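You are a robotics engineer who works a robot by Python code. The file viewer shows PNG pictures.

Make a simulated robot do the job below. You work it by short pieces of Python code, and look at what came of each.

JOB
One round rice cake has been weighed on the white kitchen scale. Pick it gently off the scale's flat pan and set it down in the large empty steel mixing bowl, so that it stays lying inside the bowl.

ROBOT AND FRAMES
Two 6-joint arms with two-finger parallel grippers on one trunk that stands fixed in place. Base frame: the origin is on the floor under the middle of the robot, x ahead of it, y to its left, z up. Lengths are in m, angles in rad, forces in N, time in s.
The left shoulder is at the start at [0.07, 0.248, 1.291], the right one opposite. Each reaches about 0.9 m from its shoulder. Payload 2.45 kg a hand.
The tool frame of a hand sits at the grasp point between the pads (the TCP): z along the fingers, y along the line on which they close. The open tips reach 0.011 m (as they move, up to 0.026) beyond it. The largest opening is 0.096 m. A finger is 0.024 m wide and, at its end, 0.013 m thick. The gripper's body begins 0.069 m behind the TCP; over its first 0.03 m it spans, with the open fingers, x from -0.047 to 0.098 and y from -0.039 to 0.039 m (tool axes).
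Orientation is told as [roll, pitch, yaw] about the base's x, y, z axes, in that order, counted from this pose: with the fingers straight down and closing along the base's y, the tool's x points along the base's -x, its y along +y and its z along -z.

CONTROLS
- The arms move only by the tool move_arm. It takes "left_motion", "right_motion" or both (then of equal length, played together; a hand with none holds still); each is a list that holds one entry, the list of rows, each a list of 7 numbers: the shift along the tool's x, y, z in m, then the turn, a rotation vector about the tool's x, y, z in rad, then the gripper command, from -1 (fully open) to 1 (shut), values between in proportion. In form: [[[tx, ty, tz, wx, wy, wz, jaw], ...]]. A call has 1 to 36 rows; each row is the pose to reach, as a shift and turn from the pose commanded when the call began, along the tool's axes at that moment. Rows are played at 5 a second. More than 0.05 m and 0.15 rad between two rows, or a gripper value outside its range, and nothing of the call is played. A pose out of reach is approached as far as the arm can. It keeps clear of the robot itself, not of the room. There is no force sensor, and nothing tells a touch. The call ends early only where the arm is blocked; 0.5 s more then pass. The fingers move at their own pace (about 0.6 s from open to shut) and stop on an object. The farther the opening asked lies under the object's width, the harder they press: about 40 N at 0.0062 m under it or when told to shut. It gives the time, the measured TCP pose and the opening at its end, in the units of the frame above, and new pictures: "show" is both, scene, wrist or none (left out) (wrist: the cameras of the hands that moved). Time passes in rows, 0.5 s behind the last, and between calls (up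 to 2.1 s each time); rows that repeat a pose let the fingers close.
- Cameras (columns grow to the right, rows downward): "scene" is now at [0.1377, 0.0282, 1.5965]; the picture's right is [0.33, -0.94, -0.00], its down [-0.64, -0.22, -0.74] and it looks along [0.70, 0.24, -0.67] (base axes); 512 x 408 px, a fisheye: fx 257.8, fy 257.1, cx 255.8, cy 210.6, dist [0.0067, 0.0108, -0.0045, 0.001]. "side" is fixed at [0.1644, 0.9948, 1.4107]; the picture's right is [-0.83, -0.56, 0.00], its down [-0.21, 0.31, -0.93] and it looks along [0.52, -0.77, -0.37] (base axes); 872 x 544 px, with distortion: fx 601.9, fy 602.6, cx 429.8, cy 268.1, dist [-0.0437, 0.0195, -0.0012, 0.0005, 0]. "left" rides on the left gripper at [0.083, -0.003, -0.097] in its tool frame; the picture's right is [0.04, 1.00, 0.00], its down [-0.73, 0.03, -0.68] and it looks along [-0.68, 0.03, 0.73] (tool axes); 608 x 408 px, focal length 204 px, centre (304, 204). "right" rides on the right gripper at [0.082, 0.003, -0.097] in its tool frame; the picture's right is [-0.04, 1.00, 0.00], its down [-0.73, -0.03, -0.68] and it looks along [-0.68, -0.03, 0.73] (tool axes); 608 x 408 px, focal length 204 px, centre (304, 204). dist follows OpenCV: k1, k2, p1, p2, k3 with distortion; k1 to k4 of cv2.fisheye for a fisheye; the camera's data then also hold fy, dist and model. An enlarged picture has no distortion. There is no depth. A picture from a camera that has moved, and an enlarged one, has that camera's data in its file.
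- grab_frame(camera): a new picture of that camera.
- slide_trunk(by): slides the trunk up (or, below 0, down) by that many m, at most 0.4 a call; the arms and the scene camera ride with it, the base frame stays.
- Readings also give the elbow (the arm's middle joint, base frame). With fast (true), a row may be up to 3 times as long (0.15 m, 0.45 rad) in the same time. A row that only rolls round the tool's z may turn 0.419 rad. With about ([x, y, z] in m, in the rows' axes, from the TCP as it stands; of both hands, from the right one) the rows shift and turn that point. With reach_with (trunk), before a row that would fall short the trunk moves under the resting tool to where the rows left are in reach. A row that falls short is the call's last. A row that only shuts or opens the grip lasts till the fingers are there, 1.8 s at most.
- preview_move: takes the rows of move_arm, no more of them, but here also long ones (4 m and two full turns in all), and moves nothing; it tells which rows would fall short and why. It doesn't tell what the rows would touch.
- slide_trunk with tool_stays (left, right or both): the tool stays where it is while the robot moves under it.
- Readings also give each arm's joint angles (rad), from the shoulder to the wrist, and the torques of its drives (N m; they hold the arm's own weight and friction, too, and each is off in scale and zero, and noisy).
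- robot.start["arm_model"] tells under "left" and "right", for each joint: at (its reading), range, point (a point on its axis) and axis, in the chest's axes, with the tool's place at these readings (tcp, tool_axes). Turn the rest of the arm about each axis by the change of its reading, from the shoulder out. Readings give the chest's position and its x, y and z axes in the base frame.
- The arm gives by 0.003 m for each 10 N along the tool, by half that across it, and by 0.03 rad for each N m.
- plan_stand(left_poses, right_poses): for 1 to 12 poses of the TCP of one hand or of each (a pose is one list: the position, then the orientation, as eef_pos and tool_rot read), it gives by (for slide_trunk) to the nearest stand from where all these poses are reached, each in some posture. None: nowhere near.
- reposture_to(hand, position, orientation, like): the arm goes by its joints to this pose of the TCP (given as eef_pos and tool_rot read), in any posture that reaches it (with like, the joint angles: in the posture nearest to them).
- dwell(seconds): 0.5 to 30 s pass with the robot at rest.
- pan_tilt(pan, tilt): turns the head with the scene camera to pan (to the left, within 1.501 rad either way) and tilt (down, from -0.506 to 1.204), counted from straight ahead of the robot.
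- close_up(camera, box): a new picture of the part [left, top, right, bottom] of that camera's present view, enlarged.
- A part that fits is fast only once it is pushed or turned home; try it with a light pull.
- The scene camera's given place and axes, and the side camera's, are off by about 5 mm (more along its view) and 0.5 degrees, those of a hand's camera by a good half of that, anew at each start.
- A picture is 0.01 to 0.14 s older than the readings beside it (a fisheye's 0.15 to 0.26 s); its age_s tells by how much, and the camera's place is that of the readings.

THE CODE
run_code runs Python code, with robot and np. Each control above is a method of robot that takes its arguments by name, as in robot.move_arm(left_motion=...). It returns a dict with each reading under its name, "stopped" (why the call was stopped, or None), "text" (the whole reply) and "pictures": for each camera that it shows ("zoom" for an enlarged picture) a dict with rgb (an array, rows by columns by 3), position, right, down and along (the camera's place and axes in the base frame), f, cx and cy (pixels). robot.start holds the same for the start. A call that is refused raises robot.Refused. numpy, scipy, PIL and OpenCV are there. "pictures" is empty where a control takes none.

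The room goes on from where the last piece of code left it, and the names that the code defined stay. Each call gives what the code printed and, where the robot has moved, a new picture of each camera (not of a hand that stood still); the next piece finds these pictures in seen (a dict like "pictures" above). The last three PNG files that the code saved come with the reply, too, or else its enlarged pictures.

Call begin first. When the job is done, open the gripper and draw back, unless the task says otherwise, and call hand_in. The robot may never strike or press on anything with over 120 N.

Request:
begin()

```text
The code runs in /workdir/runs/start0.
t: 0.0
left_eef_pos: [0.564, 0.2482, 1.2657]
left_tool_rot: [-0.001, 0.003, 0.002]
left_finger_gap: 0.0961
left_joint angles: [2.649, 0.0, 0.0, 1.616, 0.0, -1.03, 0.0]
left_joint torques: [20.25, -0.24, -0.93, -8.32, 0.02, -0.06, -0.21]
left_elbow: [0.2756, 0.2474, 1.6089]
right_eef_pos: [0.5644, -0.2482, 1.1895]
right_tool_rot: [0.0, -0.001, 0.0]
right_finger_gap: 0.096
right_joint angles: [2.545, 0.0, 0.0, 1.71, 0.0, -0.831, 0.0]
right_joint torques: [20.59, 3.01, -0.37, -8.13, -0.02, -0.08, -0.4]
right_elbow: [0.3066, -0.2475, 1.5844]
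trunk travel left (down, up): [-0.775, 0.065]
chest position: [0.0047, -0.0004, 1.2911]
chest axes: [[1.0, 0.0, -0.0039], [0.0, 1.0, 0.0], [0.0039, 0.0, 1.0]]
head pan, tilt: [0.333, 0.737]
at 0 s; pictures: scene, right, left, side
```

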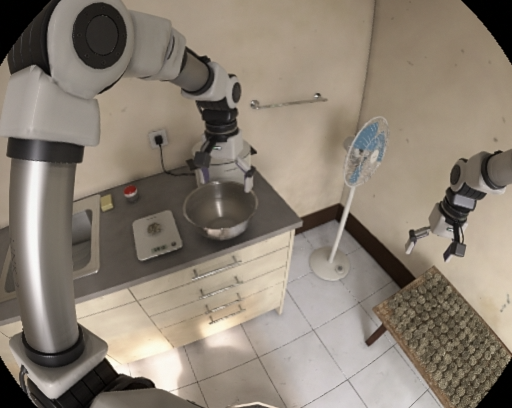

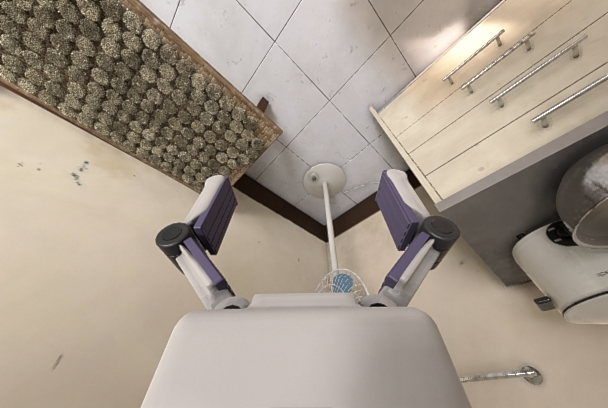

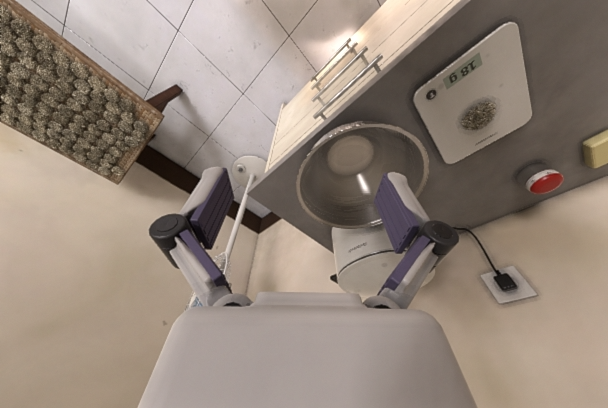

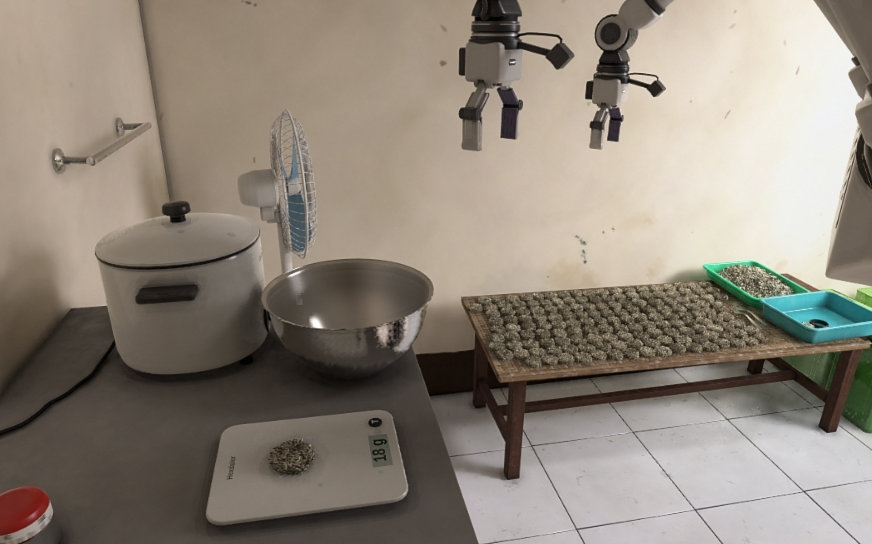

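```python
for k,p in robot.start['pictures'].items():
    print(k,{a:(b if a!='rgb' else b.shape) for a,b in p.items()})
print(robot.start.keys())
print(robot.start['arm_model'])
z1=robot.close_up(camera='side',box=[200,390,420,540])
z2=robot.close_up(camera='left',box=[400,10,560,180])
z3=robot.close_up(camera='scene',box=[120,170,270,280])
for z in (z1,z2,z3):
    print({a:(b if a!='rgb' else b.shape) for a,b in z['pictures']['zoom'].items()})
```

```text
scene {'position': array([0.1377, 0.0282, 1.5965]), 'right': array([ 0.3274, -0.9449, -0.0013]), 'down': array([-0.6373, -0.2198, -0.7386]), 'along': array([ 0.6976,  0.2426, -0.6741]), 'f': 257.8, 'cx': 255.8, 'cy': 210.6, 'fy': 257.1, 'dist': array([ 0.0067,  0.0108, -0.0045,  0.001 ]), 'model': 'fisheye', 'age_s': 0.175, 'rgb': (408, 512, 3)}
right {'position': array([ 0.4832, -0.2456,  1.2861]), 'right': array([ 4.060e-02,  9.992e-01, -1.000e-04]), 'down': array([ 0.7341, -0.0298,  0.6784]), 'along': array([ 0.6778, -0.0276, -0.7347]), 'f': 203.6, 'cx': 304.0, 'cy': 204.0, 'age_s': 0.028, 'rgb': (408, 608, 3)}
left {'position': array([0.4821, 0.2443, 1.3621]), 'right': array([-0.0391,  0.9992, -0.001 ]), 'down': array([0.7342, 0.0295, 0.6783]), 'along': array([ 0.6777,  0.0257, -0.7348]), 'f': 203.6, 'cx': 304.0, 'cy': 204.0, 'age_s': 0.041, 'rgb': (408, 608, 3)}
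side {'position': array([0.1644, 0.9948, 1.4107]), 'right': array([-0.8295, -0.5585,  0.    ]), 'down': array([-0.2084,  0.3096, -0.9278]), 'along': array([ 0.5181, -0.7696, -0.3732]), 'f': 601.9, 'cx': 429.8, 'cy': 268.1, 'fy': 602.6, 'dist': array([-0.0437,  0.0195, -0.0012,  0.0005,  0.    ]), 'model': 'radial', 'age_s': 0.034, 'rgb': (544, 872, 3)}
dict_keys(['stopped', 'text', 't', 'left_eef_pos', 'left_tool_rot', 'left_finger_gap', 'left_joint angles', 'left_joint torques', 'left_elbow', 'right_eef_pos', 'right_tool_rot', 'right_finger_gap', 'right_joint angles', 'right_joint torques', 'right_elbow', 'trunk travel left (down, up)', 'chest position', 'chest axes', 'head pan, tilt', 'pictures', 'arm_model'])
{'left': {'at': [2.64924, 0.0, 0.0, 1.61617, 0.0, -1.03027, 0.0], 'range': [[-1.15192, 2.96706], [-0.40143, 2.56563], [0.0, 0.0], [0.03491, 2.51327], [-2.86234, 2.86234], [-2.00713, 2.00713], [-3.00197, 3.00197]], 'point': [[0.0649, 0.1759, 0.0005], [0.0649, 0.2482, 0.0005], [0.1178, 0.2482, 0.1001], [0.2686, 0.2482, 0.3178], [0.3701, 0.2482, 0.2938], [0.5523, 0.2482, 0.1862], [0.5527, 0.2482, 0.1312]], 'axis': [[0.0, -1.0, 0.0], [-0.8831, 0.0, 0.4692], [0.0, 0.0, 0.0], [0.0, 1.0, -0.0001], [-0.8609, 0.0, 0.5087], [0.0, -1.0, 0.0], [-0.0069, 0.0, 1.0]], 'slides': [False, False, False, False, False, False, False], 'tcp': [0.5537, 0.2482, -0.0204], 'tool_axes': [[-1.0, 0.0, -0.0069], [0.0, 1.0, 0.0], [0.0069, 0.0, -1.0]]}, 'right': {'at': [2.54469, 0.0, 0.0, 1.71007, -0.00017, -0.83147, 0.00017], 'range': [[-1.15192, 2.96706], [-0.40143, 2.56563], [0.0, 0.0], [0.03491, 2.51327], [-2.86234, 2.86234], [-2.00713, 2.00713], [-3.00197, 3.00197]], 'point': [[0.0649, -0.1759, 0.0005], [0.0649, -0.2482, 0.0005], [0.1279, -0.2483, 0.094], [0.3007, -0.2483, 0.2948], [0.3954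, -0.2483, 0.2513], [0.5528, -0.2483, 0.1098], [0.5532, -0.2483, 0.0548]], 'axis': [[0.0, -1.0, 0.0], [0.8292, 0.0, -0.5589], [0.0, 0.0, 0.0], [0.0, 1.0, 0.0001], [0.7437, 0.0, -0.6685], [0.0, -1.0, 0.0], [0.007, 0.0, -1.0]], 'slides': [False, False, False, False, False, False, False], 'tcp': [0.5543, -0.2483, -0.0968], 'tool_axes': [[-1.0, 0.0001, -0.007], [0.0001, 1.0, 0.0], [0.007, 0.0, -1.0]]}}
{'position': array([0.1644, 0.9948, 1.4107]), 'right': array([-0.8295, -0.5585,  0.    ]), 'down': array([-0.2084,  0.3096, -0.9278]), 'along': array([ 0.5181, -0.7696, -0.3732]), 'f': 2132.2, 'cx': 866.7, 'cy': -432.3, 'age_s': 0.034, 'rgb': (545, 872, 3)}
{'position': array([0.4821, 0.2443, 1.3621]), 'right': array([-0.0391,  0.9992, -0.001 ]), 'down': array([0.7342, 0.0295, 0.6783]), 'along': array([ 0.6777,  0.0257, -0.7348]), 'f': 488.7, 'cx': -118.4, 'cy': 465.6, 'age_s': 0.041, 'rgb': (408, 608, 3)}
{'position': array([0.1377, 0.0282, 1.5965]), 'right': array([ 0.3274, -0.9449, -0.0013]), 'down': array([-0.6373, -0.2198, -0.7386]), 'along': array([ 0.6976,  0.2426, -0.6741]), 'f': 784.9, 'cx': 467.4, 'cy': 204.8, 'age_s': 0.175, 'rgb': (512, 512, 3)}
at 0 s; pictures: 002_zoom.png, 003_zoom.png, 004_zoom.png
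```

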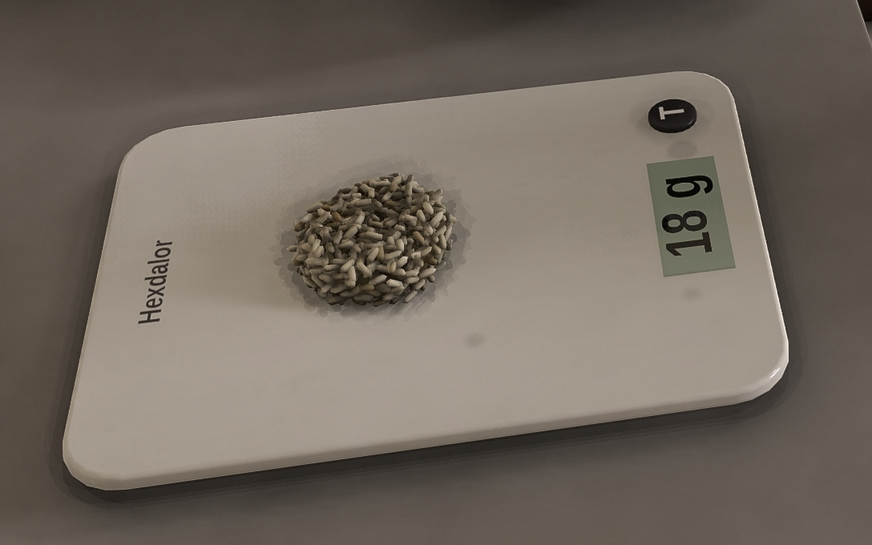

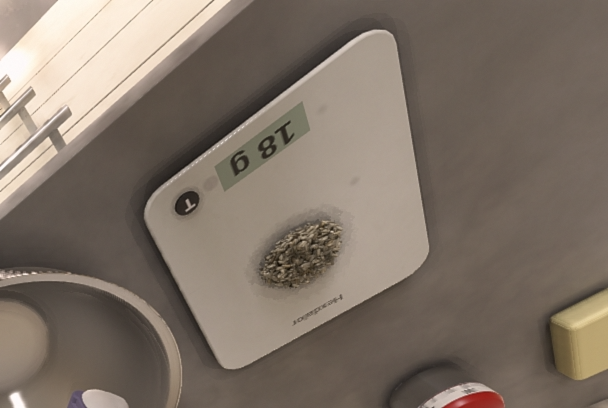

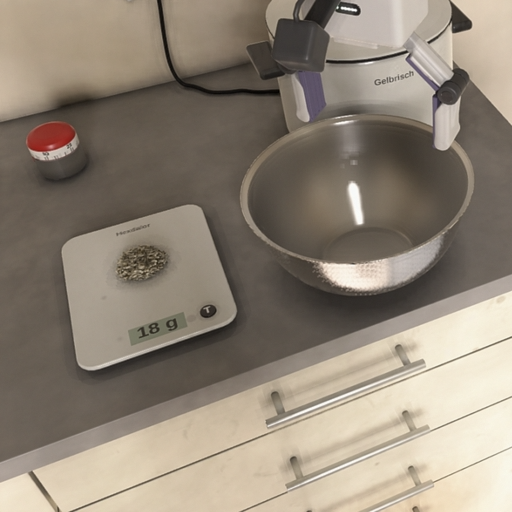

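```python
import cv2
from PIL import Image
from scipy.spatial.transform import Rotation as Rot
from scipy.optimize import least_squares
def ray(p,u,v):
    x=(u-p['cx'])/p['f']; y=(v-p['cy'])/p.get('fy',p['f'])
    if 'dist' in p:
        K=np.array([[p['f'],0,p['cx']],[0,p['fy'],p['cy']],[0,0,1.]])
        pt=np.array([[[u,v]]],float)
        if p['model']=='fisheye': x,y=cv2.fisheye.undistortPoints(pt,K,np.array(p['dist']))[0,0]
        else: x,y=cv2.undistortPoints(pt,K,np.array(p['dist']))[0,0]
    d=x*p['right']+y*p['down']+p['along']
    return np.array(p['position']),d/np.linalg.norm(d)
def tri(obs):
    A=np.zeros((3,3));b=np.zeros(3);rs=[ray(*o) for o in obs]
    for o,d in rs:
        M=np.eye(3)-np.outer(d,d);A+=M;b+=M@o
    X=np.linalg.solve(A,b)
    return X,[round(float(np.linalg.norm(np.cross(X-o,d))),4) for o,d in rs]
def onz(p,u,v,z):
    o,d=ray(p,u,v);return o+d*(z-o[2])/d[2]
def proj(p,X):
    X=np.atleast_2d(X)-p['position']
    c=np.stack([X@p['right'],X@p['down'],X@p['along']],1)
    if 'dist' in p:
        K=np.array([[p['f'],0,p['cx']],[0,p['fy'],p['cy']],[0,0,1.]])
        if p['model']=='fisheye': return cv2.fisheye.projectPoints(c[None],np.zeros(3),np.zeros(3),K,np.array(p['dist']))[0][0]
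        return cv2.projectPoints(c,np.zeros(3),np.zeros(3),K,np.array(p['dist']))[0][:,0]
    return np.stack([p['cx']+p['f']*c[:,0]/c[:,2],p['cy']+p['f']*c[:,1]/c[:,2]],1)
np.set_printoptions(precision=4,suppress=True)
Z1,Z2,Z3=[z['pictures']['zoom'] for z in (z1,z2,z3)]
print('cake',tri([(Z1,372,235),(Z2,302,255),(Z3,141,262)]))
print('T',tri([(Z1,672,114),(Z2,187,203),(Z3,208,311)]))
print('disp a',tri([(Z1,646,163),(Z2,224,191),(Z3,183,312)]))
print('disp b',tri([(Z1,736,267),(Z2,302,102),(Z3,132,346)]))
print('disp c',tri([(Z1,664,277),(Z2,310,131),(Z3,128,329)]))
print('spot',tri([(Z1,474,340),(Z2,354,181),(Z3,104,297)]))
P=robot.start['pictures']
rim_scene=[(241,195),(262,157),(300,128),(355,115),(420,123),(460,151),(474,187),(460,222),(420,251),(350,264),(290,255),(252,226)]
rim_side=[(262,297),(282,274),(345,259),(400,264),(433,287),(415,313),(345,331),(285,321)]
rim_left=[(296,185),(313,146),(360,122),(405,130),(429,160),(350,228),(315,217)]
def res(q):
    r=[]
    for p,pts in ((Z3,rim_scene),(P['side'],rim_side),(P['left'],rim_left)):
        for u,v in pts:
            X=onz(p,u,v,q[2]); r.append(np.hypot(X[0]-q[0],X[1]-q[1])-q[3])
    return r
s=least_squares(res,[0.7,0.3,1.0,0.13]);print(s.x,np.array(s.fun))
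```

```text
cake (array([0.6195, 0.6053, 0.9311]), [0.0082, 0.0038, 0.0101])
T (array([0.5839, 0.4915, 0.9258]), [0.0071, 0.0038, 0.0094])
disp a (array([0.5745, 0.5178, 0.9246]), [0.0072, 0.0037, 0.0095])
disp b (array([0.5159, 0.5429, 0.9245]), [0.0062, 0.0049, 0.0095])
disp c (array([0.5329, 0.5603, 0.9249]), [0.0059, 0.0042, 0.0086])
spot (array([0.564 , 0.6166, 0.9239]), [0.0069, 0.004, 0.0094])
[0.7274 0.3599 1.0341 0.1285] [ 0.0005 -0.0097 -0.0108 -0.0146 -0.0136 -0.0096  0.      0.0068  0.0098
  0.0072  0.0072  0.0029  0.0129  0.0189  0.0136  0.001  -0.0099 -0.0102
  0.0008  0.0046 -0.0061 -0.005  -0.0021 -0.0014  0.006   0.0051 -0.0044]
at 0 s; pictures: none, as the robot has not moved
```

```python
R0=np.diag([-1.,1,-1])
def Rof(rpy): return Rot.from_euler('xyz',rpy).as_matrix()@R0
st={'r':robot.start,'jaw':-1.0}
def pose():
    r=st['r'];return np.array(r['left_eef_pos']),Rof(r['left_tool_rot'])
def rows_to(pos,rpy,jaw=None,step=0.03,astep=0.1,hold=0):
    p,R=pose()
    if jaw is None: jaw=st['jaw']
    d=R.T@(np.array(pos)-p); w=Rot.from_matrix(R.T@Rof(rpy)).as_rotvec()
    n=int(max(1,np.ceil(np.linalg.norm(d)/step),np.ceil(np.linalg.norm(w)/astep)))
    rows=[list(map(float,np.r_[d*(i+1)/n,w*(i+1)/n,jaw])) for i in range(n)]
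    return rows+[rows[-1]]*hold
def brief(r):
    print('t',r['t'],'pos',r['left_eef_pos'],'rot',r['left_tool_rot'],'gap',r['left_finger_gap'],'stopped',r['stopped'])
    print('  q',r['left_joint angles'],'tau',r['left_joint torques'],'elbow',r['left_elbow'])
def go(pos,rpy,jaw=None,step=0.03,astep=0.1,hold=0,show='none'):
    rows=rows_to(pos,rpy,jaw,step,astep,hold)
    kw={} if show=='none' else {'show':show}
    r=robot.move_arm(left_motion=[rows],**kw)
    st['r']=r; st['jaw']=rows[-1][6]; brief(r); return r
print(robot.plan_stand(left_poses=[[0.62,0.605,0.93,0,0,0.6],[0.62,0.605,1.15,0,0,0.6],[0.727,0.36,0.94,0,0,0.6],[0.727,0.36,1.15,0,0,0.6]])['text'])
print(robot.preview_move(left_motion=[rows_to([0.60,0.59,1.15],[0,0,0.6])])['text'])
```

```text
by: None
every row is in reach
at 0 s; pictures: scene, side
```

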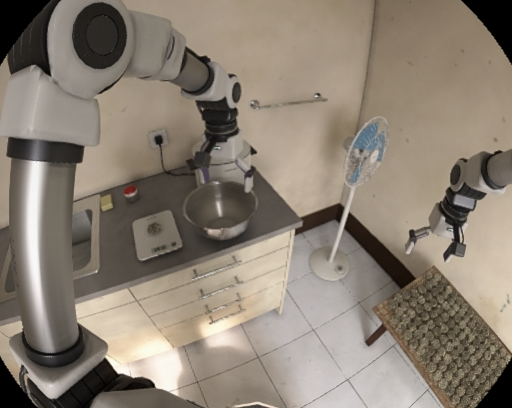

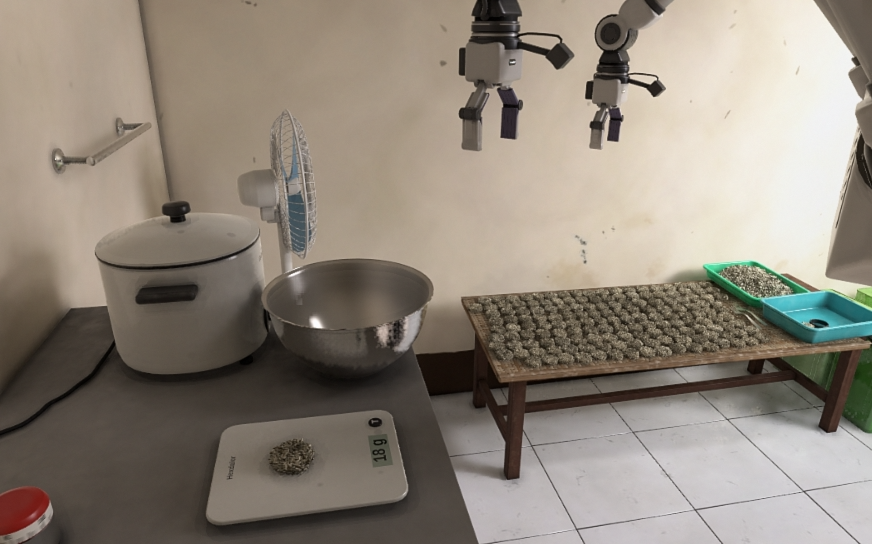

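```python
for ps in [[0.62,0.605,0.93,0,0,0.6],[0.62,0.605,1.15,0,0,0.6],[0.727,0.36,0.94,0,0,0.6],[0.727,0.36,1.15,0,0,0.6],[0.727,0.36,1.08,0,0,0.6],[0.62,0.605,0.93,0,0,0.0],[0.727,0.36,0.94,0,0,0.0]]:
    print(ps,robot.plan_stand(left_poses=[ps])['text'])
    print('   ',robot.preview_move(left_motion=[rows_to(ps[:3],ps[3:])])['text'])
```

```text
[0.62, 0.605, 0.93, 0, 0, 0.6] by: None
    every row is in reach
[0.62, 0.605, 1.15, 0, 0, 0.6] by: None
    every row is in reach
[0.727, 0.36, 0.94, 0, 0, 0.6] by: None
    every row is in reach
[0.727, 0.36, 1.15, 0, 0, 0.6] by: None
    every row is in reach
[0.727, 0.36, 1.08, 0, 0, 0.6] by: None
    every row is in reach
[0.62, 0.605, 0.93, 0, 0, 0.0] by: None
    every row is in reach
[0.727, 0.36, 0.94, 0, 0, 0.0] by: None
    every row is in reach
at 0 s; pictures: scene, side
```

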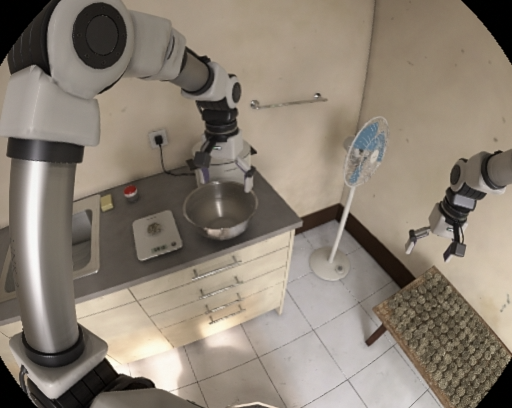

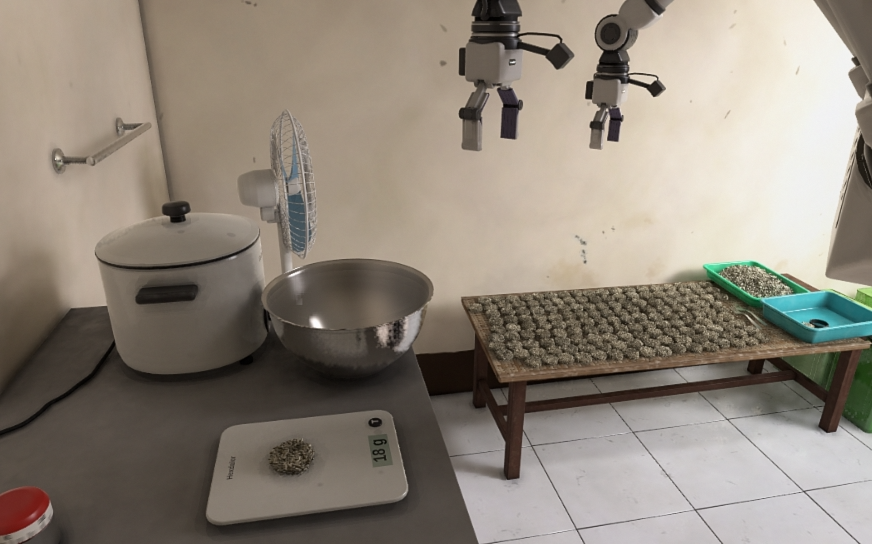

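```python
rA=go([0.70,0.34,1.2],[0,0,0.4],show='both',hold=1)
A=rA['pictures']['left']; Image.fromarray(A['rgb']).resize((1216,816),Image.LANCZOS).save('A.png')
rB=go([0.61,0.595,1.15],[0,0,0.6],show='both',hold=1)
B=rB['pictures']['left']; Image.fromarray(B['rgb']).resize((1216,816),Image.LANCZOS).save('B.png')
```

```text
t 2.6 pos [0.6995, 0.3404, 1.2021] rot [0.004, -0.004, 0.4] gap 0.0961 stopped None
  q [2.194, 0.155, 0.0, 0.946, -0.101, -1.236, 0.305] tau [26.91, -2.24, -0.95, -9.22, 0.05, -0.19, -0.18] elbow [0.3882, 0.3074, 1.486]
t 5.2 pos [0.6105, 0.5955, 1.1469] rot [-0.003, 0.0, 0.599] gap 0.0961 stopped None
  q [2.211, 0.635, 0.0, 0.951, -0.389, -1.183, 0.216] tau [24.1, -8.63, -0.75, -7.63, -0.06, 0.03, -0.13] elbow [0.331, 0.4689, 1.4463]
at 5 s; pictures: scene, left, side, A.png, B.png
```

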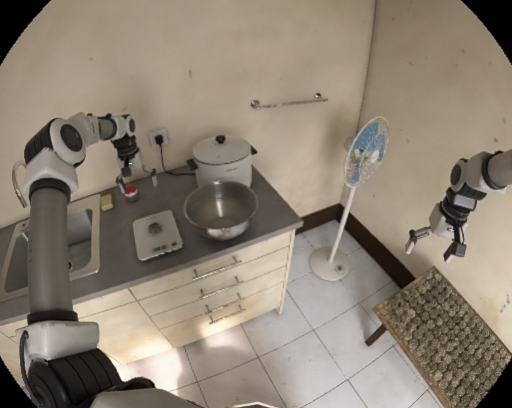

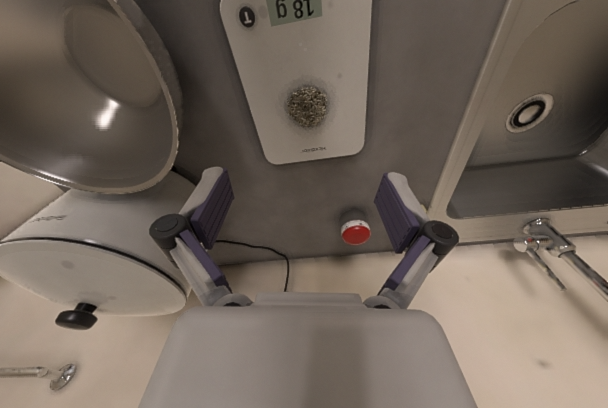

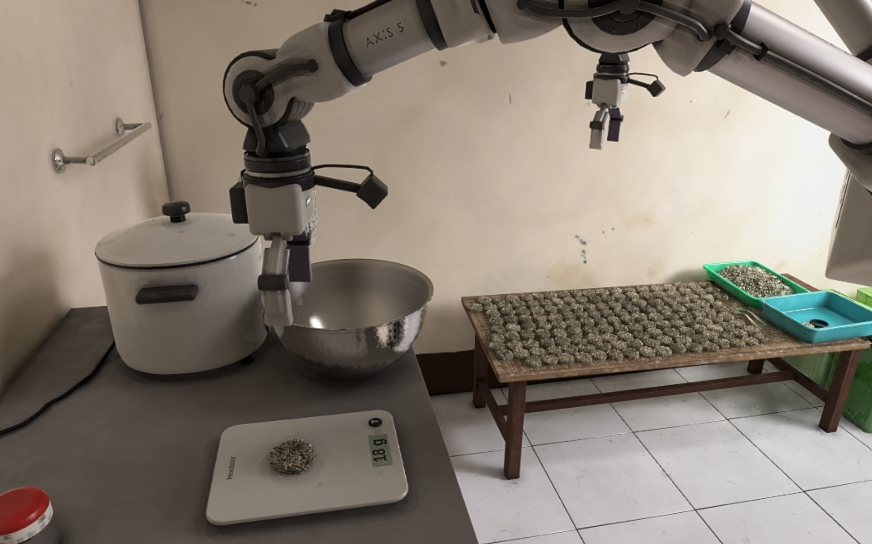

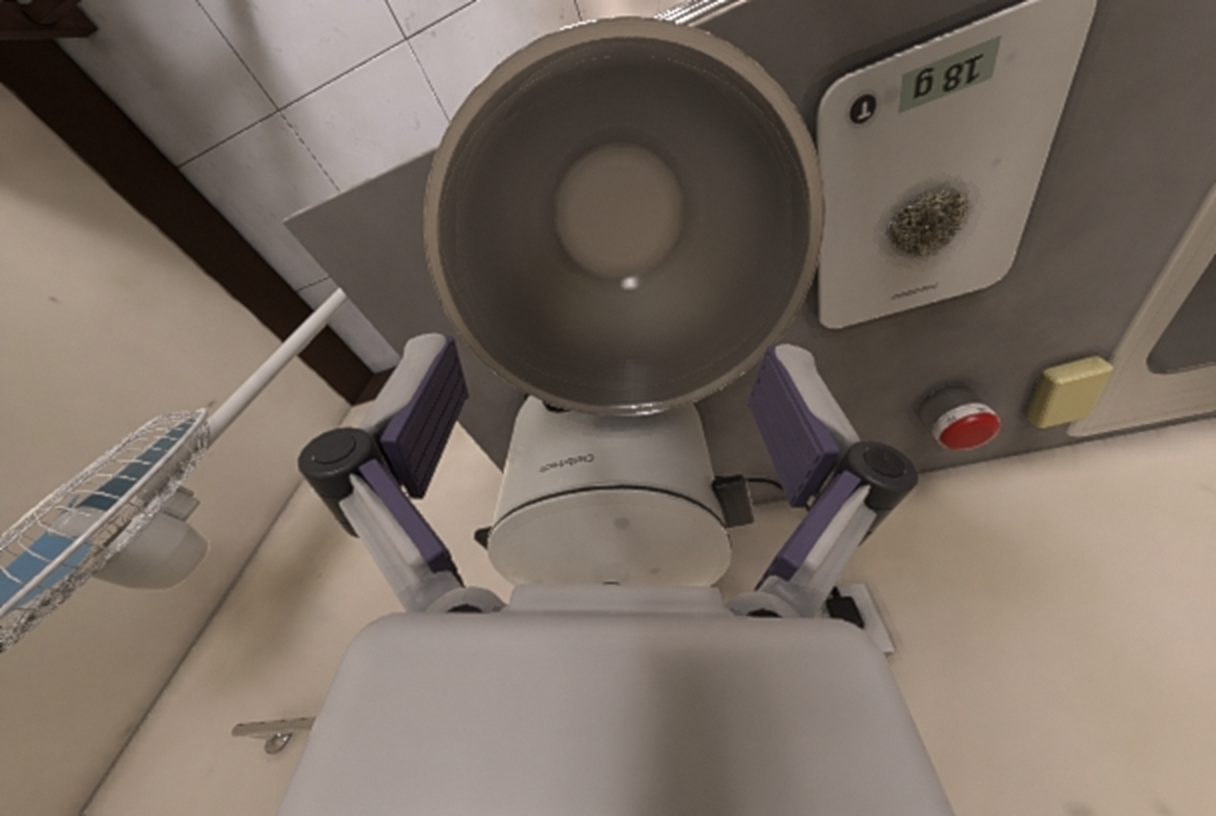

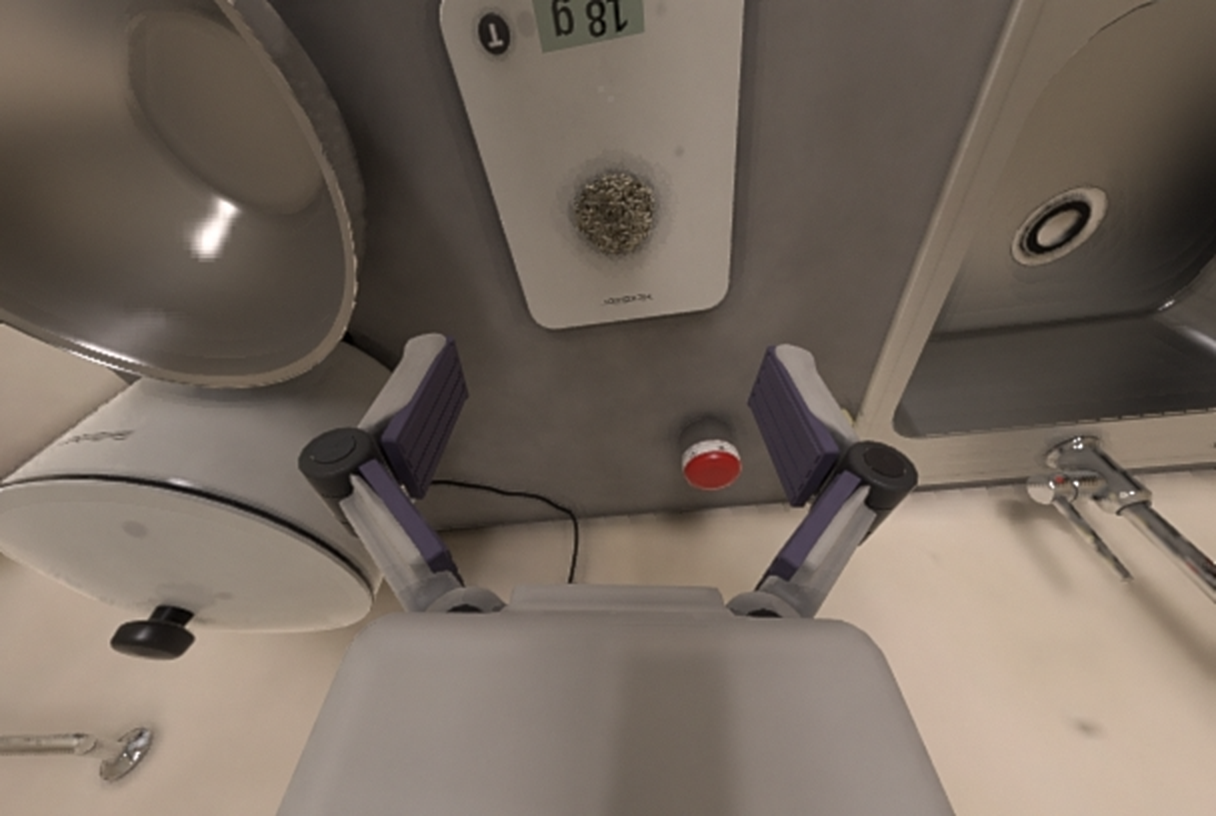

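```python
L0=robot.start['pictures']['left']
print('cake',tri([(A,928/2,221/2),(B,615/2,212/2),(Z2,302,255)]))
print('T',tri([(A,863/2,108/2),(B,494/2,34/2),(Z2,187,203)]))
print('spot',tri([(A,997/2,162/2),(B,679/2,151/2),(Z2,354,181)]))
print('disp a',tri([(A,899/2,112/2),(B,543/2,53/2),(Z2,224,191)]))
print('disp c',tri([(A,993/2,78/2),(B,644/2,33/2),(Z2,310,131)]))
ZB=robot.close_up(camera='left',box=[220,0,390,170])['pictures']['zoom']
rC=go([0.62,0.605,1.02],[0,0,0.6],show='both',hold=2)
C=rC['pictures']['left']
ZC=robot.close_up(camera='left',box=[200,30,410,240])['pictures']['zoom']
ZS=robot.close_up(camera='side',box=[190,330,420,540])['pictures']['zoom']
```

```text
cake (array([0.6178, 0.605 , 0.9364]), [0.0013, 0.0011, 0.0005])
T (array([0.5842, 0.4934, 0.9299]), [0.001, 0.0014, 0.0005])
spot (array([0.5637, 0.6174, 0.9299]), [0.0007, 0.001, 0.0006])
disp a (array([0.5747, 0.5197, 0.9288]), [0.0011, 0.0015, 0.0004])
disp c (array([0.533 , 0.5614, 0.9309]), [0.0011, 0.0014, 0.0005])
t 7.7 pos [0.6198, 0.6038, 1.0213] rot [-0.005, 0.0, 0.599] gap 0.0961 stopped None
  q [1.927, 0.628, 0.0, 0.85, -0.234, -1.021, 0.124] tau [24.41, -5.28, -0.83, -8.35, 0.07, -0.22, -0.22] elbow [0.3629, 0.4675, 1.369]
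at 8 s; pictures: scene, left, side, 026_zoom.png, 028_zoom.png, 029_zoom.png
```

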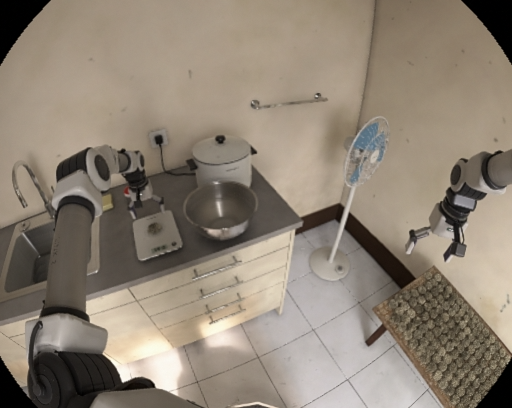

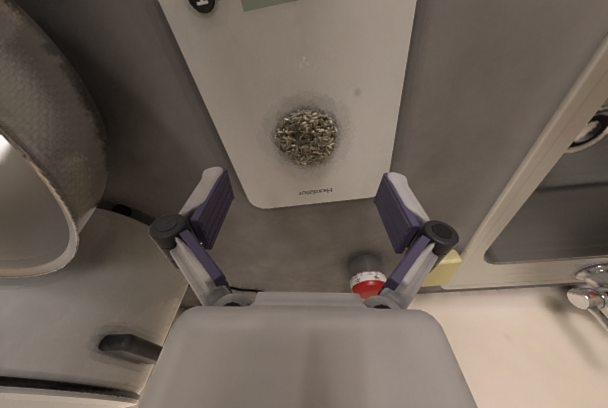

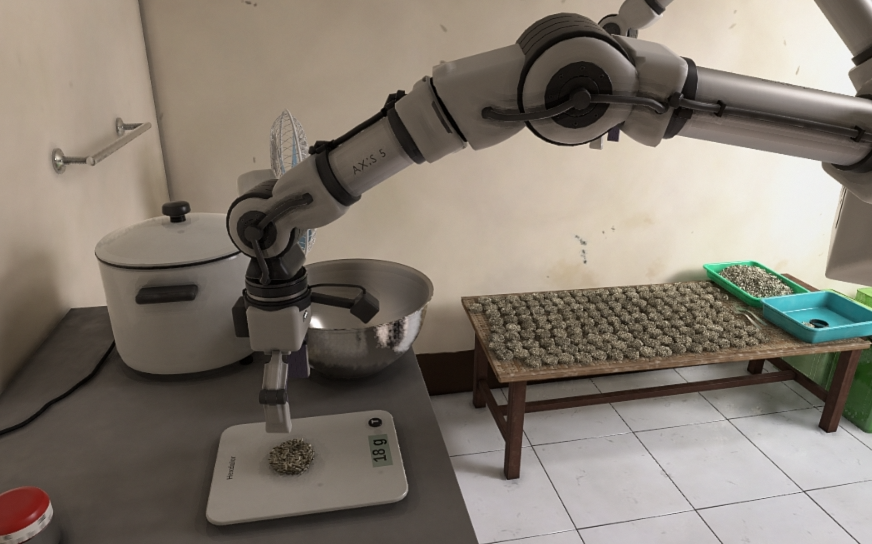

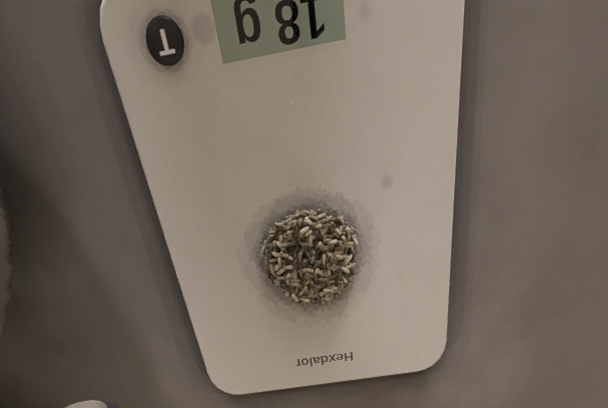

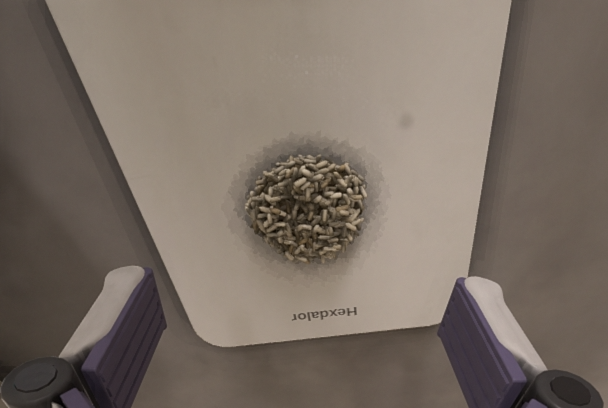

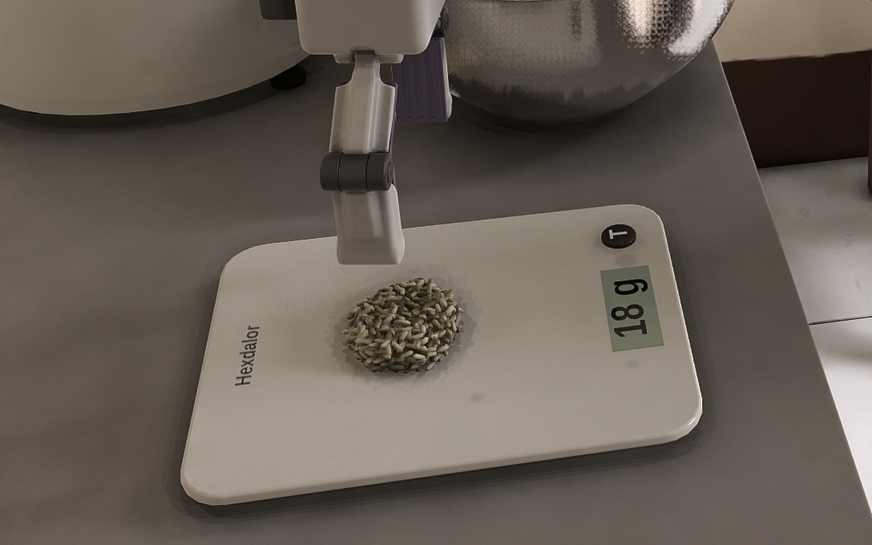

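```python
print('spot',tri([(A,997/2,162/2),(ZB,387,182),(Z2,354,181),(ZC,406,121)]))
print('cake',tri([(A,928/2,221/2),(ZB,311,256),(Z2,302,255),(ZC,307,208)]))
for z in (0.932,0.936,0.94):
    a,b,c,d=[onz(ZC,u,v,z) for u,v in ((246,205),(367,200),(305,154),(312,264))]
    print(z,(a+b)/2,np.linalg.norm(a-b),(c+d)/2,np.linalg.norm(c-d))
def jawcmd(g): return float(1-2*g/0.096)
def grip(g,n=4,show='none'):
    kw={} if show=='none' else {'show':show}
    r=robot.move_arm(left_motion=[[[0,0,0,0,0,0,jawcmd(g)]]*n],**kw); st['r']=r; st['jaw']=jawcmd(g)
    print('cmd',round(g,4),'gap',r['left_finger_gap'],'pos',r['left_eef_pos'],r['stopped']); return r
ims=[];G={}
for g in (0.096,0.07,0.06,0.052):
    r=grip(g)
    s=robot.close_up(camera='side',box=[220,340,340,460])['pictures']['zoom']
    w=robot.close_up(camera='left',box=[190,110,430,270])['pictures']['zoom']
    G[g]=(r,s,w)
Image.fromarray(np.hstack([G[g][1]['rgb'][:,236:636] for g in G])).save('s.png')
Image.fromarray(np.vstack([np.hstack([G[g][2]['rgb'] for g in gs]) for gs in ((0.096,0.07),(0.06,0.052))])).save('w.png')
print(G[0.06][1]['rgb'].shape)
```

```text
spot (array([0.5641, 0.6175, 0.9298]), [0.0011, 0.0008, 0.001, 0.0012])
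cake (array([0.6183, 0.6052, 0.9365]), [0.0019, 0.0014, 0.0006, 0.0012])
0.932 [0.6191 0.6041 0.932 ] 0.05892904318857348 [0.6232 0.6088 0.932 ] 0.05736434638566607
0.936 [0.6177 0.603  0.936 ] 0.057663113152298995 [0.6217 0.6077 0.936 ] 0.05613202959972275
0.94 [0.6163 0.602  0.94  ] 0.05639718311602467 [0.6202 0.6065 0.94  ] 0.054899712813779276
cmd 0.096 gap 0.0961 pos [0.6203, 0.6036, 1.0208] None
cmd 0.07 gap 0.07 pos [0.6203, 0.6046, 1.021] None
cmd 0.06 gap 0.06 pos [0.6206, 0.6048, 1.0206] None
cmd 0.052 gap 0.052 pos [0.6199, 0.6043, 1.021] None
(545, 872, 3)
at 12 s; pictures: scene, left, side, s.png, w.png
```

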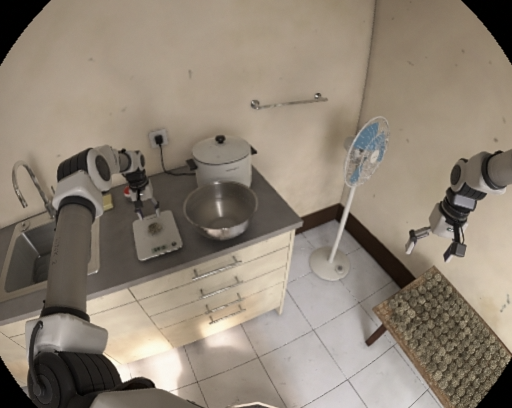

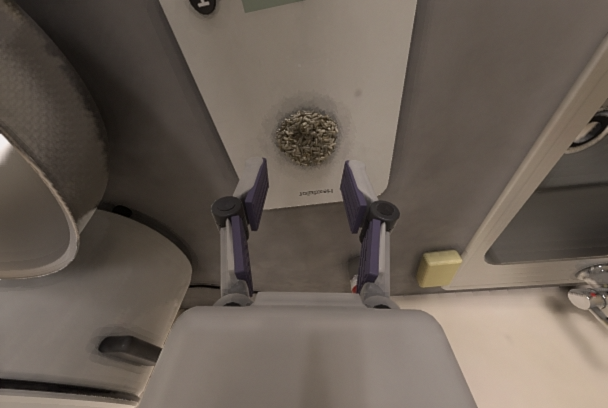

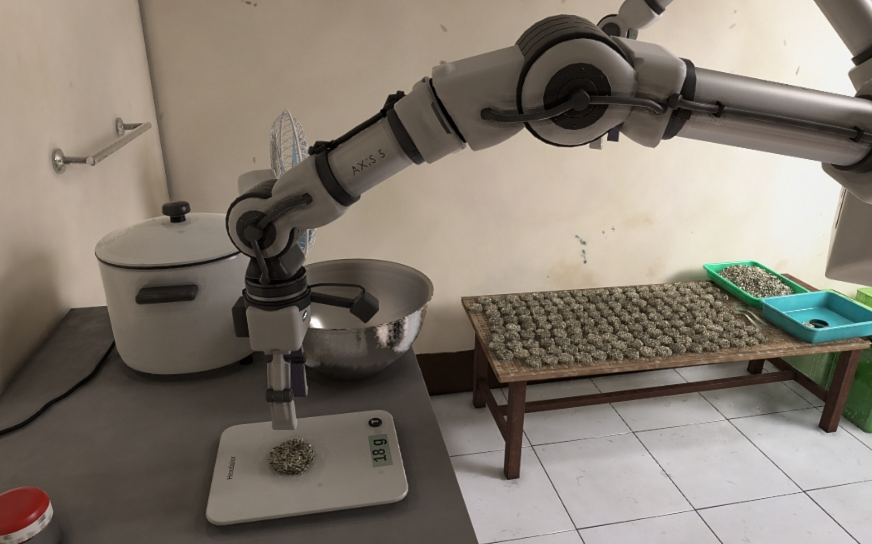

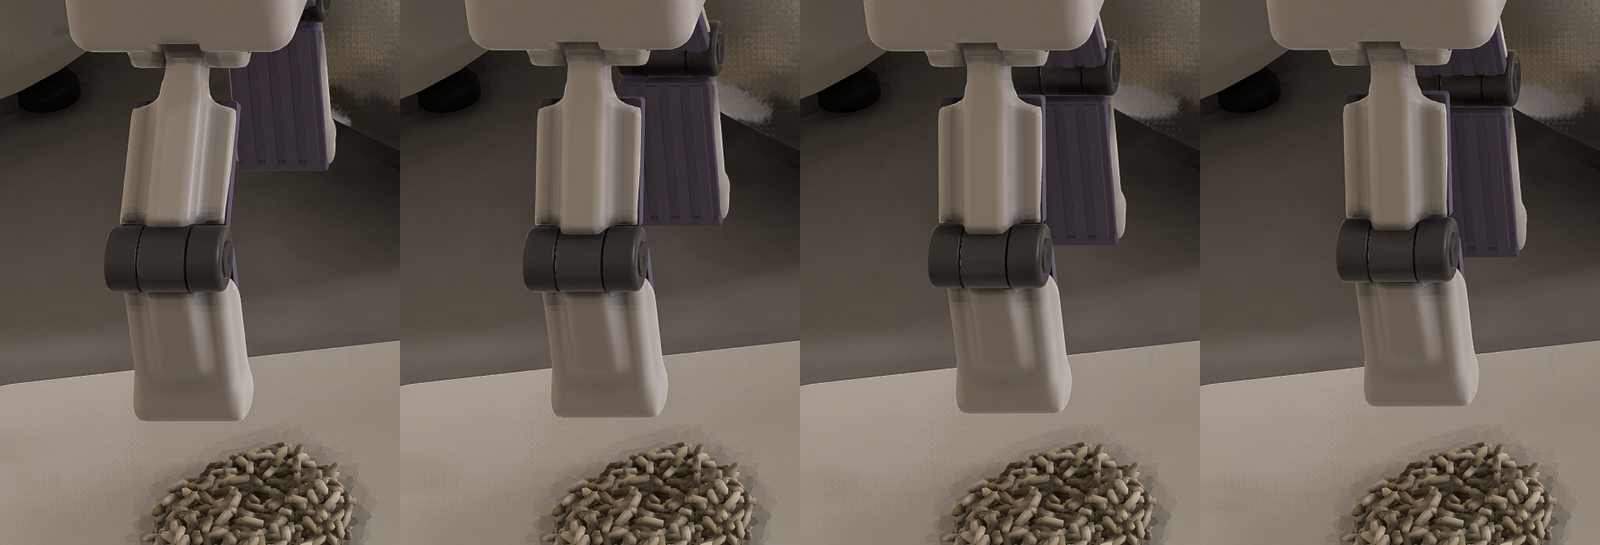

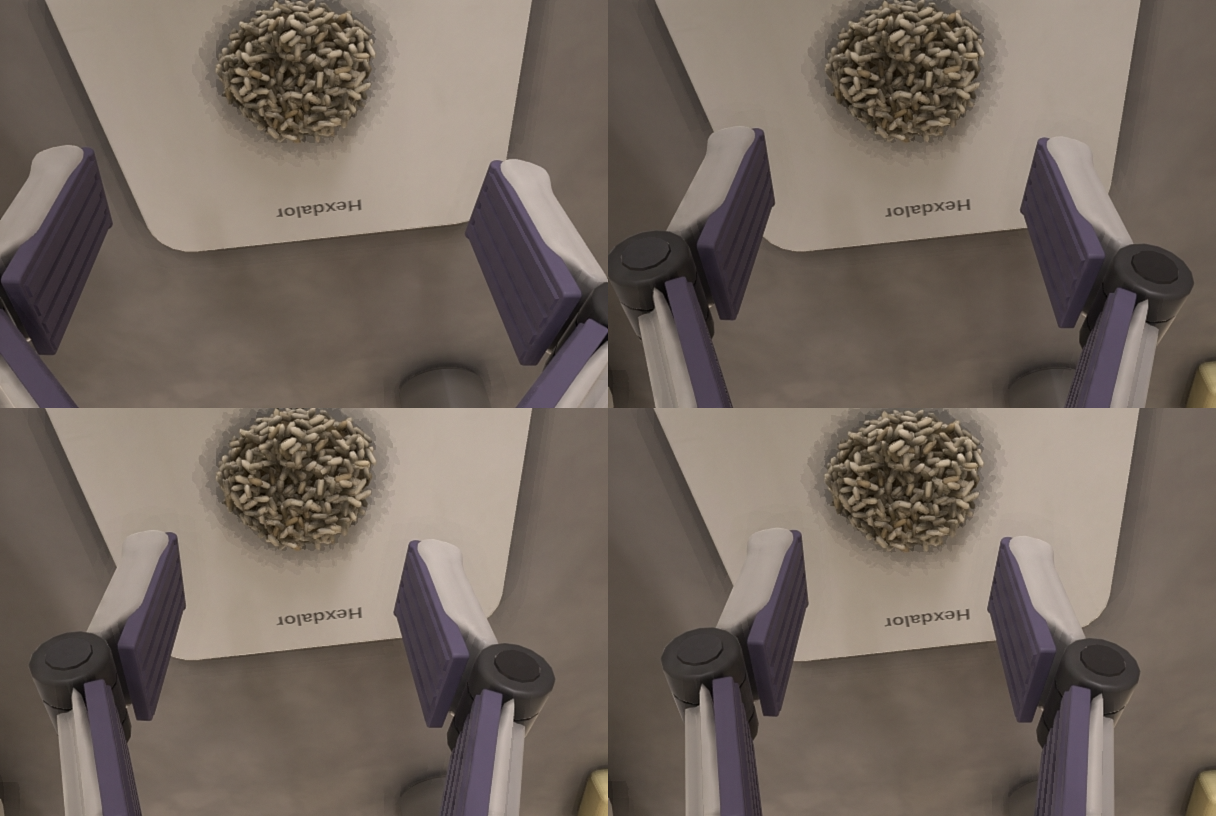

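```python
pts={0.096:[(92,149),(111,224),(492,161),(466,234)],
0.07:[(155,130),(167,202),(431,139),(413,210)],
0.06:[(177,125),(186,197),(410,134),(394,204)],
0.052:[(193,123),(200,195),(395,130),(380,200)]}
for g,pp in pts.items():
    r,s,w=G[g];p=np.array(r['left_eef_pos']);R=Rof(r['left_tool_rot'])
    out=[]
    for (u,v),sg in zip(pp,(-1,-1,1,1)):
        o,d=ray(w,u,v);o=R.T@(o-p);d=R.T@d
        out.append(o+d*(sg*g/2-o[1])/d[1])
    print(g,np.array(out).round(4).tolist(),np.mean(out,0))
# side camera: far pad bottom edge
for (g,(u,v)) in zip(pts,((326,170),(723-400,224),(1117-800,245),(1518-1200,257))):
    r,s,w=G[g];p=np.array(r['left_eef_pos']);R=Rof(r['left_tool_rot'])
    o,d=ray(s,u+236,v);o=R.T@(o-p);d=R.T@d
    print(g,o+d*(-g/2-o[1])/d[1])
# bowl
rimA=[(424,230),(445,130),(520,50),(620,17),(720,38),(790,105),(824,205),(800,295),(730,375),(630,416),(520,390),(450,320)]
rimB=[(357,270),(340,340),(290,376),(220,387),(120,371),(40,338),(335,180),(290,90),(240,15)]
def fit(sets,q0):
    def res(q):
        r=[]
        for p,pts,sc in sets:
            for u,v in pts:
                X=onz(p,u/sc,v/sc,q[2]); r.append(np.hypot(X[0]-q[0],X[1]-q[1])-q[3])
        return r
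    s=least_squares(res,q0);print(s.x,np.array(s.fun));return s.x
fit([(A,rimA,2),(B,rimB,2),(L0,rim_left,1)],[0.72,0.36,1.03,0.13])
botA=[(556,210),(575,162),(620,143),(665,162),(683,210),(665,257),(615,278),(572,255)]
botB=[(127,45),(150,125),(210,185),(280,213),(160,11)]
botL=[(327,158),(335,143),(355,136),(373,150),(367,168),(345,176)]
fit([(A,botA,2),(B,botB,2),(L0,botL,1)],[0.72,0.36,0.92,0.05])
```

```text
0.096 [[0.0138, -0.048, 0.0072], [-0.0095, -0.048, 0.0069], [0.0134, 0.048, 0.0082], [-0.0102, 0.048, 0.0078]] [0.0019 0.     0.0075]
0.07 [[0.0148, -0.035, 0.0133], [-0.0083, -0.035, 0.014], [0.0117, 0.035, 0.0187], [-0.0119, 0.035, 0.0182]] [0.0016 0.     0.0161]
0.06 [[0.0147, -0.03, 0.0173], [-0.0085, -0.03, 0.0174], [0.0127, 0.03, 0.02], [-0.0109, 0.03, 0.0201]] [0.002  0.     0.0187]
0.052 [[0.0126, -0.026, 0.0218], [-0.0108, -0.026, 0.0216], [0.0143, 0.026, 0.0188], [-0.0093, 0.026, 0.0197]] [0.0017 0.     0.0205]
0.096 [ 0.0112 -0.048   0.0064]
0.07 [ 0.0128 -0.035   0.0147]
0.06 [ 0.0122 -0.03    0.0175]
0.052 [ 0.0122 -0.026   0.019 ]
[0.7341 0.3666 1.0333 0.1299] [-0.0001 -0.     -0.0009 -0.0004  0.0001 -0.0008  0.0008 -0.0026 -0.005
  0.0024  0.0015  0.0006  0.0006  0.0015  0.0008  0.0021  0.0041  0.0004
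 -0.0011 -0.0018 -0.0018 -0.0009  0.0028  0.004   0.0005  0.0022 -0.0027
 -0.0061]
[0.7345 0.3685 0.9112 0.0568] [ 0.0007  0.0023  0.0019  0.0016  0.0004  0.     -0.0003 -0.0009 -0.0006
  0.0001 -0.0014  0.0005 -0.0016  0.0006 -0.0012 -0.0026 -0.0012  0.0012
  0.0004]
at 12 s; pictures: none, as the robot has not moved
```

```python
grip(0.075)
rD=go([0.6205,0.6062,0.970],[0,0,0.6],step=0.012,hold=3,show='both')
ZD=robot.close_up(camera='left',box=[200,90,410,250])['pictures']['zoom']
ZSD=robot.close_up(camera='side',box=[220,400,410,520])['pictures']['zoom']
ZSc=robot.close_up(camera='scene',box=[115,190,195,270])['pictures']['zoom']
```

```text
cmd 0.075 gap 0.0747 pos [0.6202, 0.6047, 1.0207] None
t 15.1 pos [0.619, 0.6051, 0.9689] rot [0.002, -0.002, 0.598] gap 0.0747 stopped None
  q [1.794, 0.611, 0.0, 0.784, -0.155, -0.97, 0.086] tau [25.64, -3.19, -0.66, -8.35, -0.09, 0.0, -0.2] elbow [0.3746, 0.4651, 1.3277]
at 15 s; pictures: scene, left, side, 046_zoom.png, 047_zoom.png, 048_zoom.png
```

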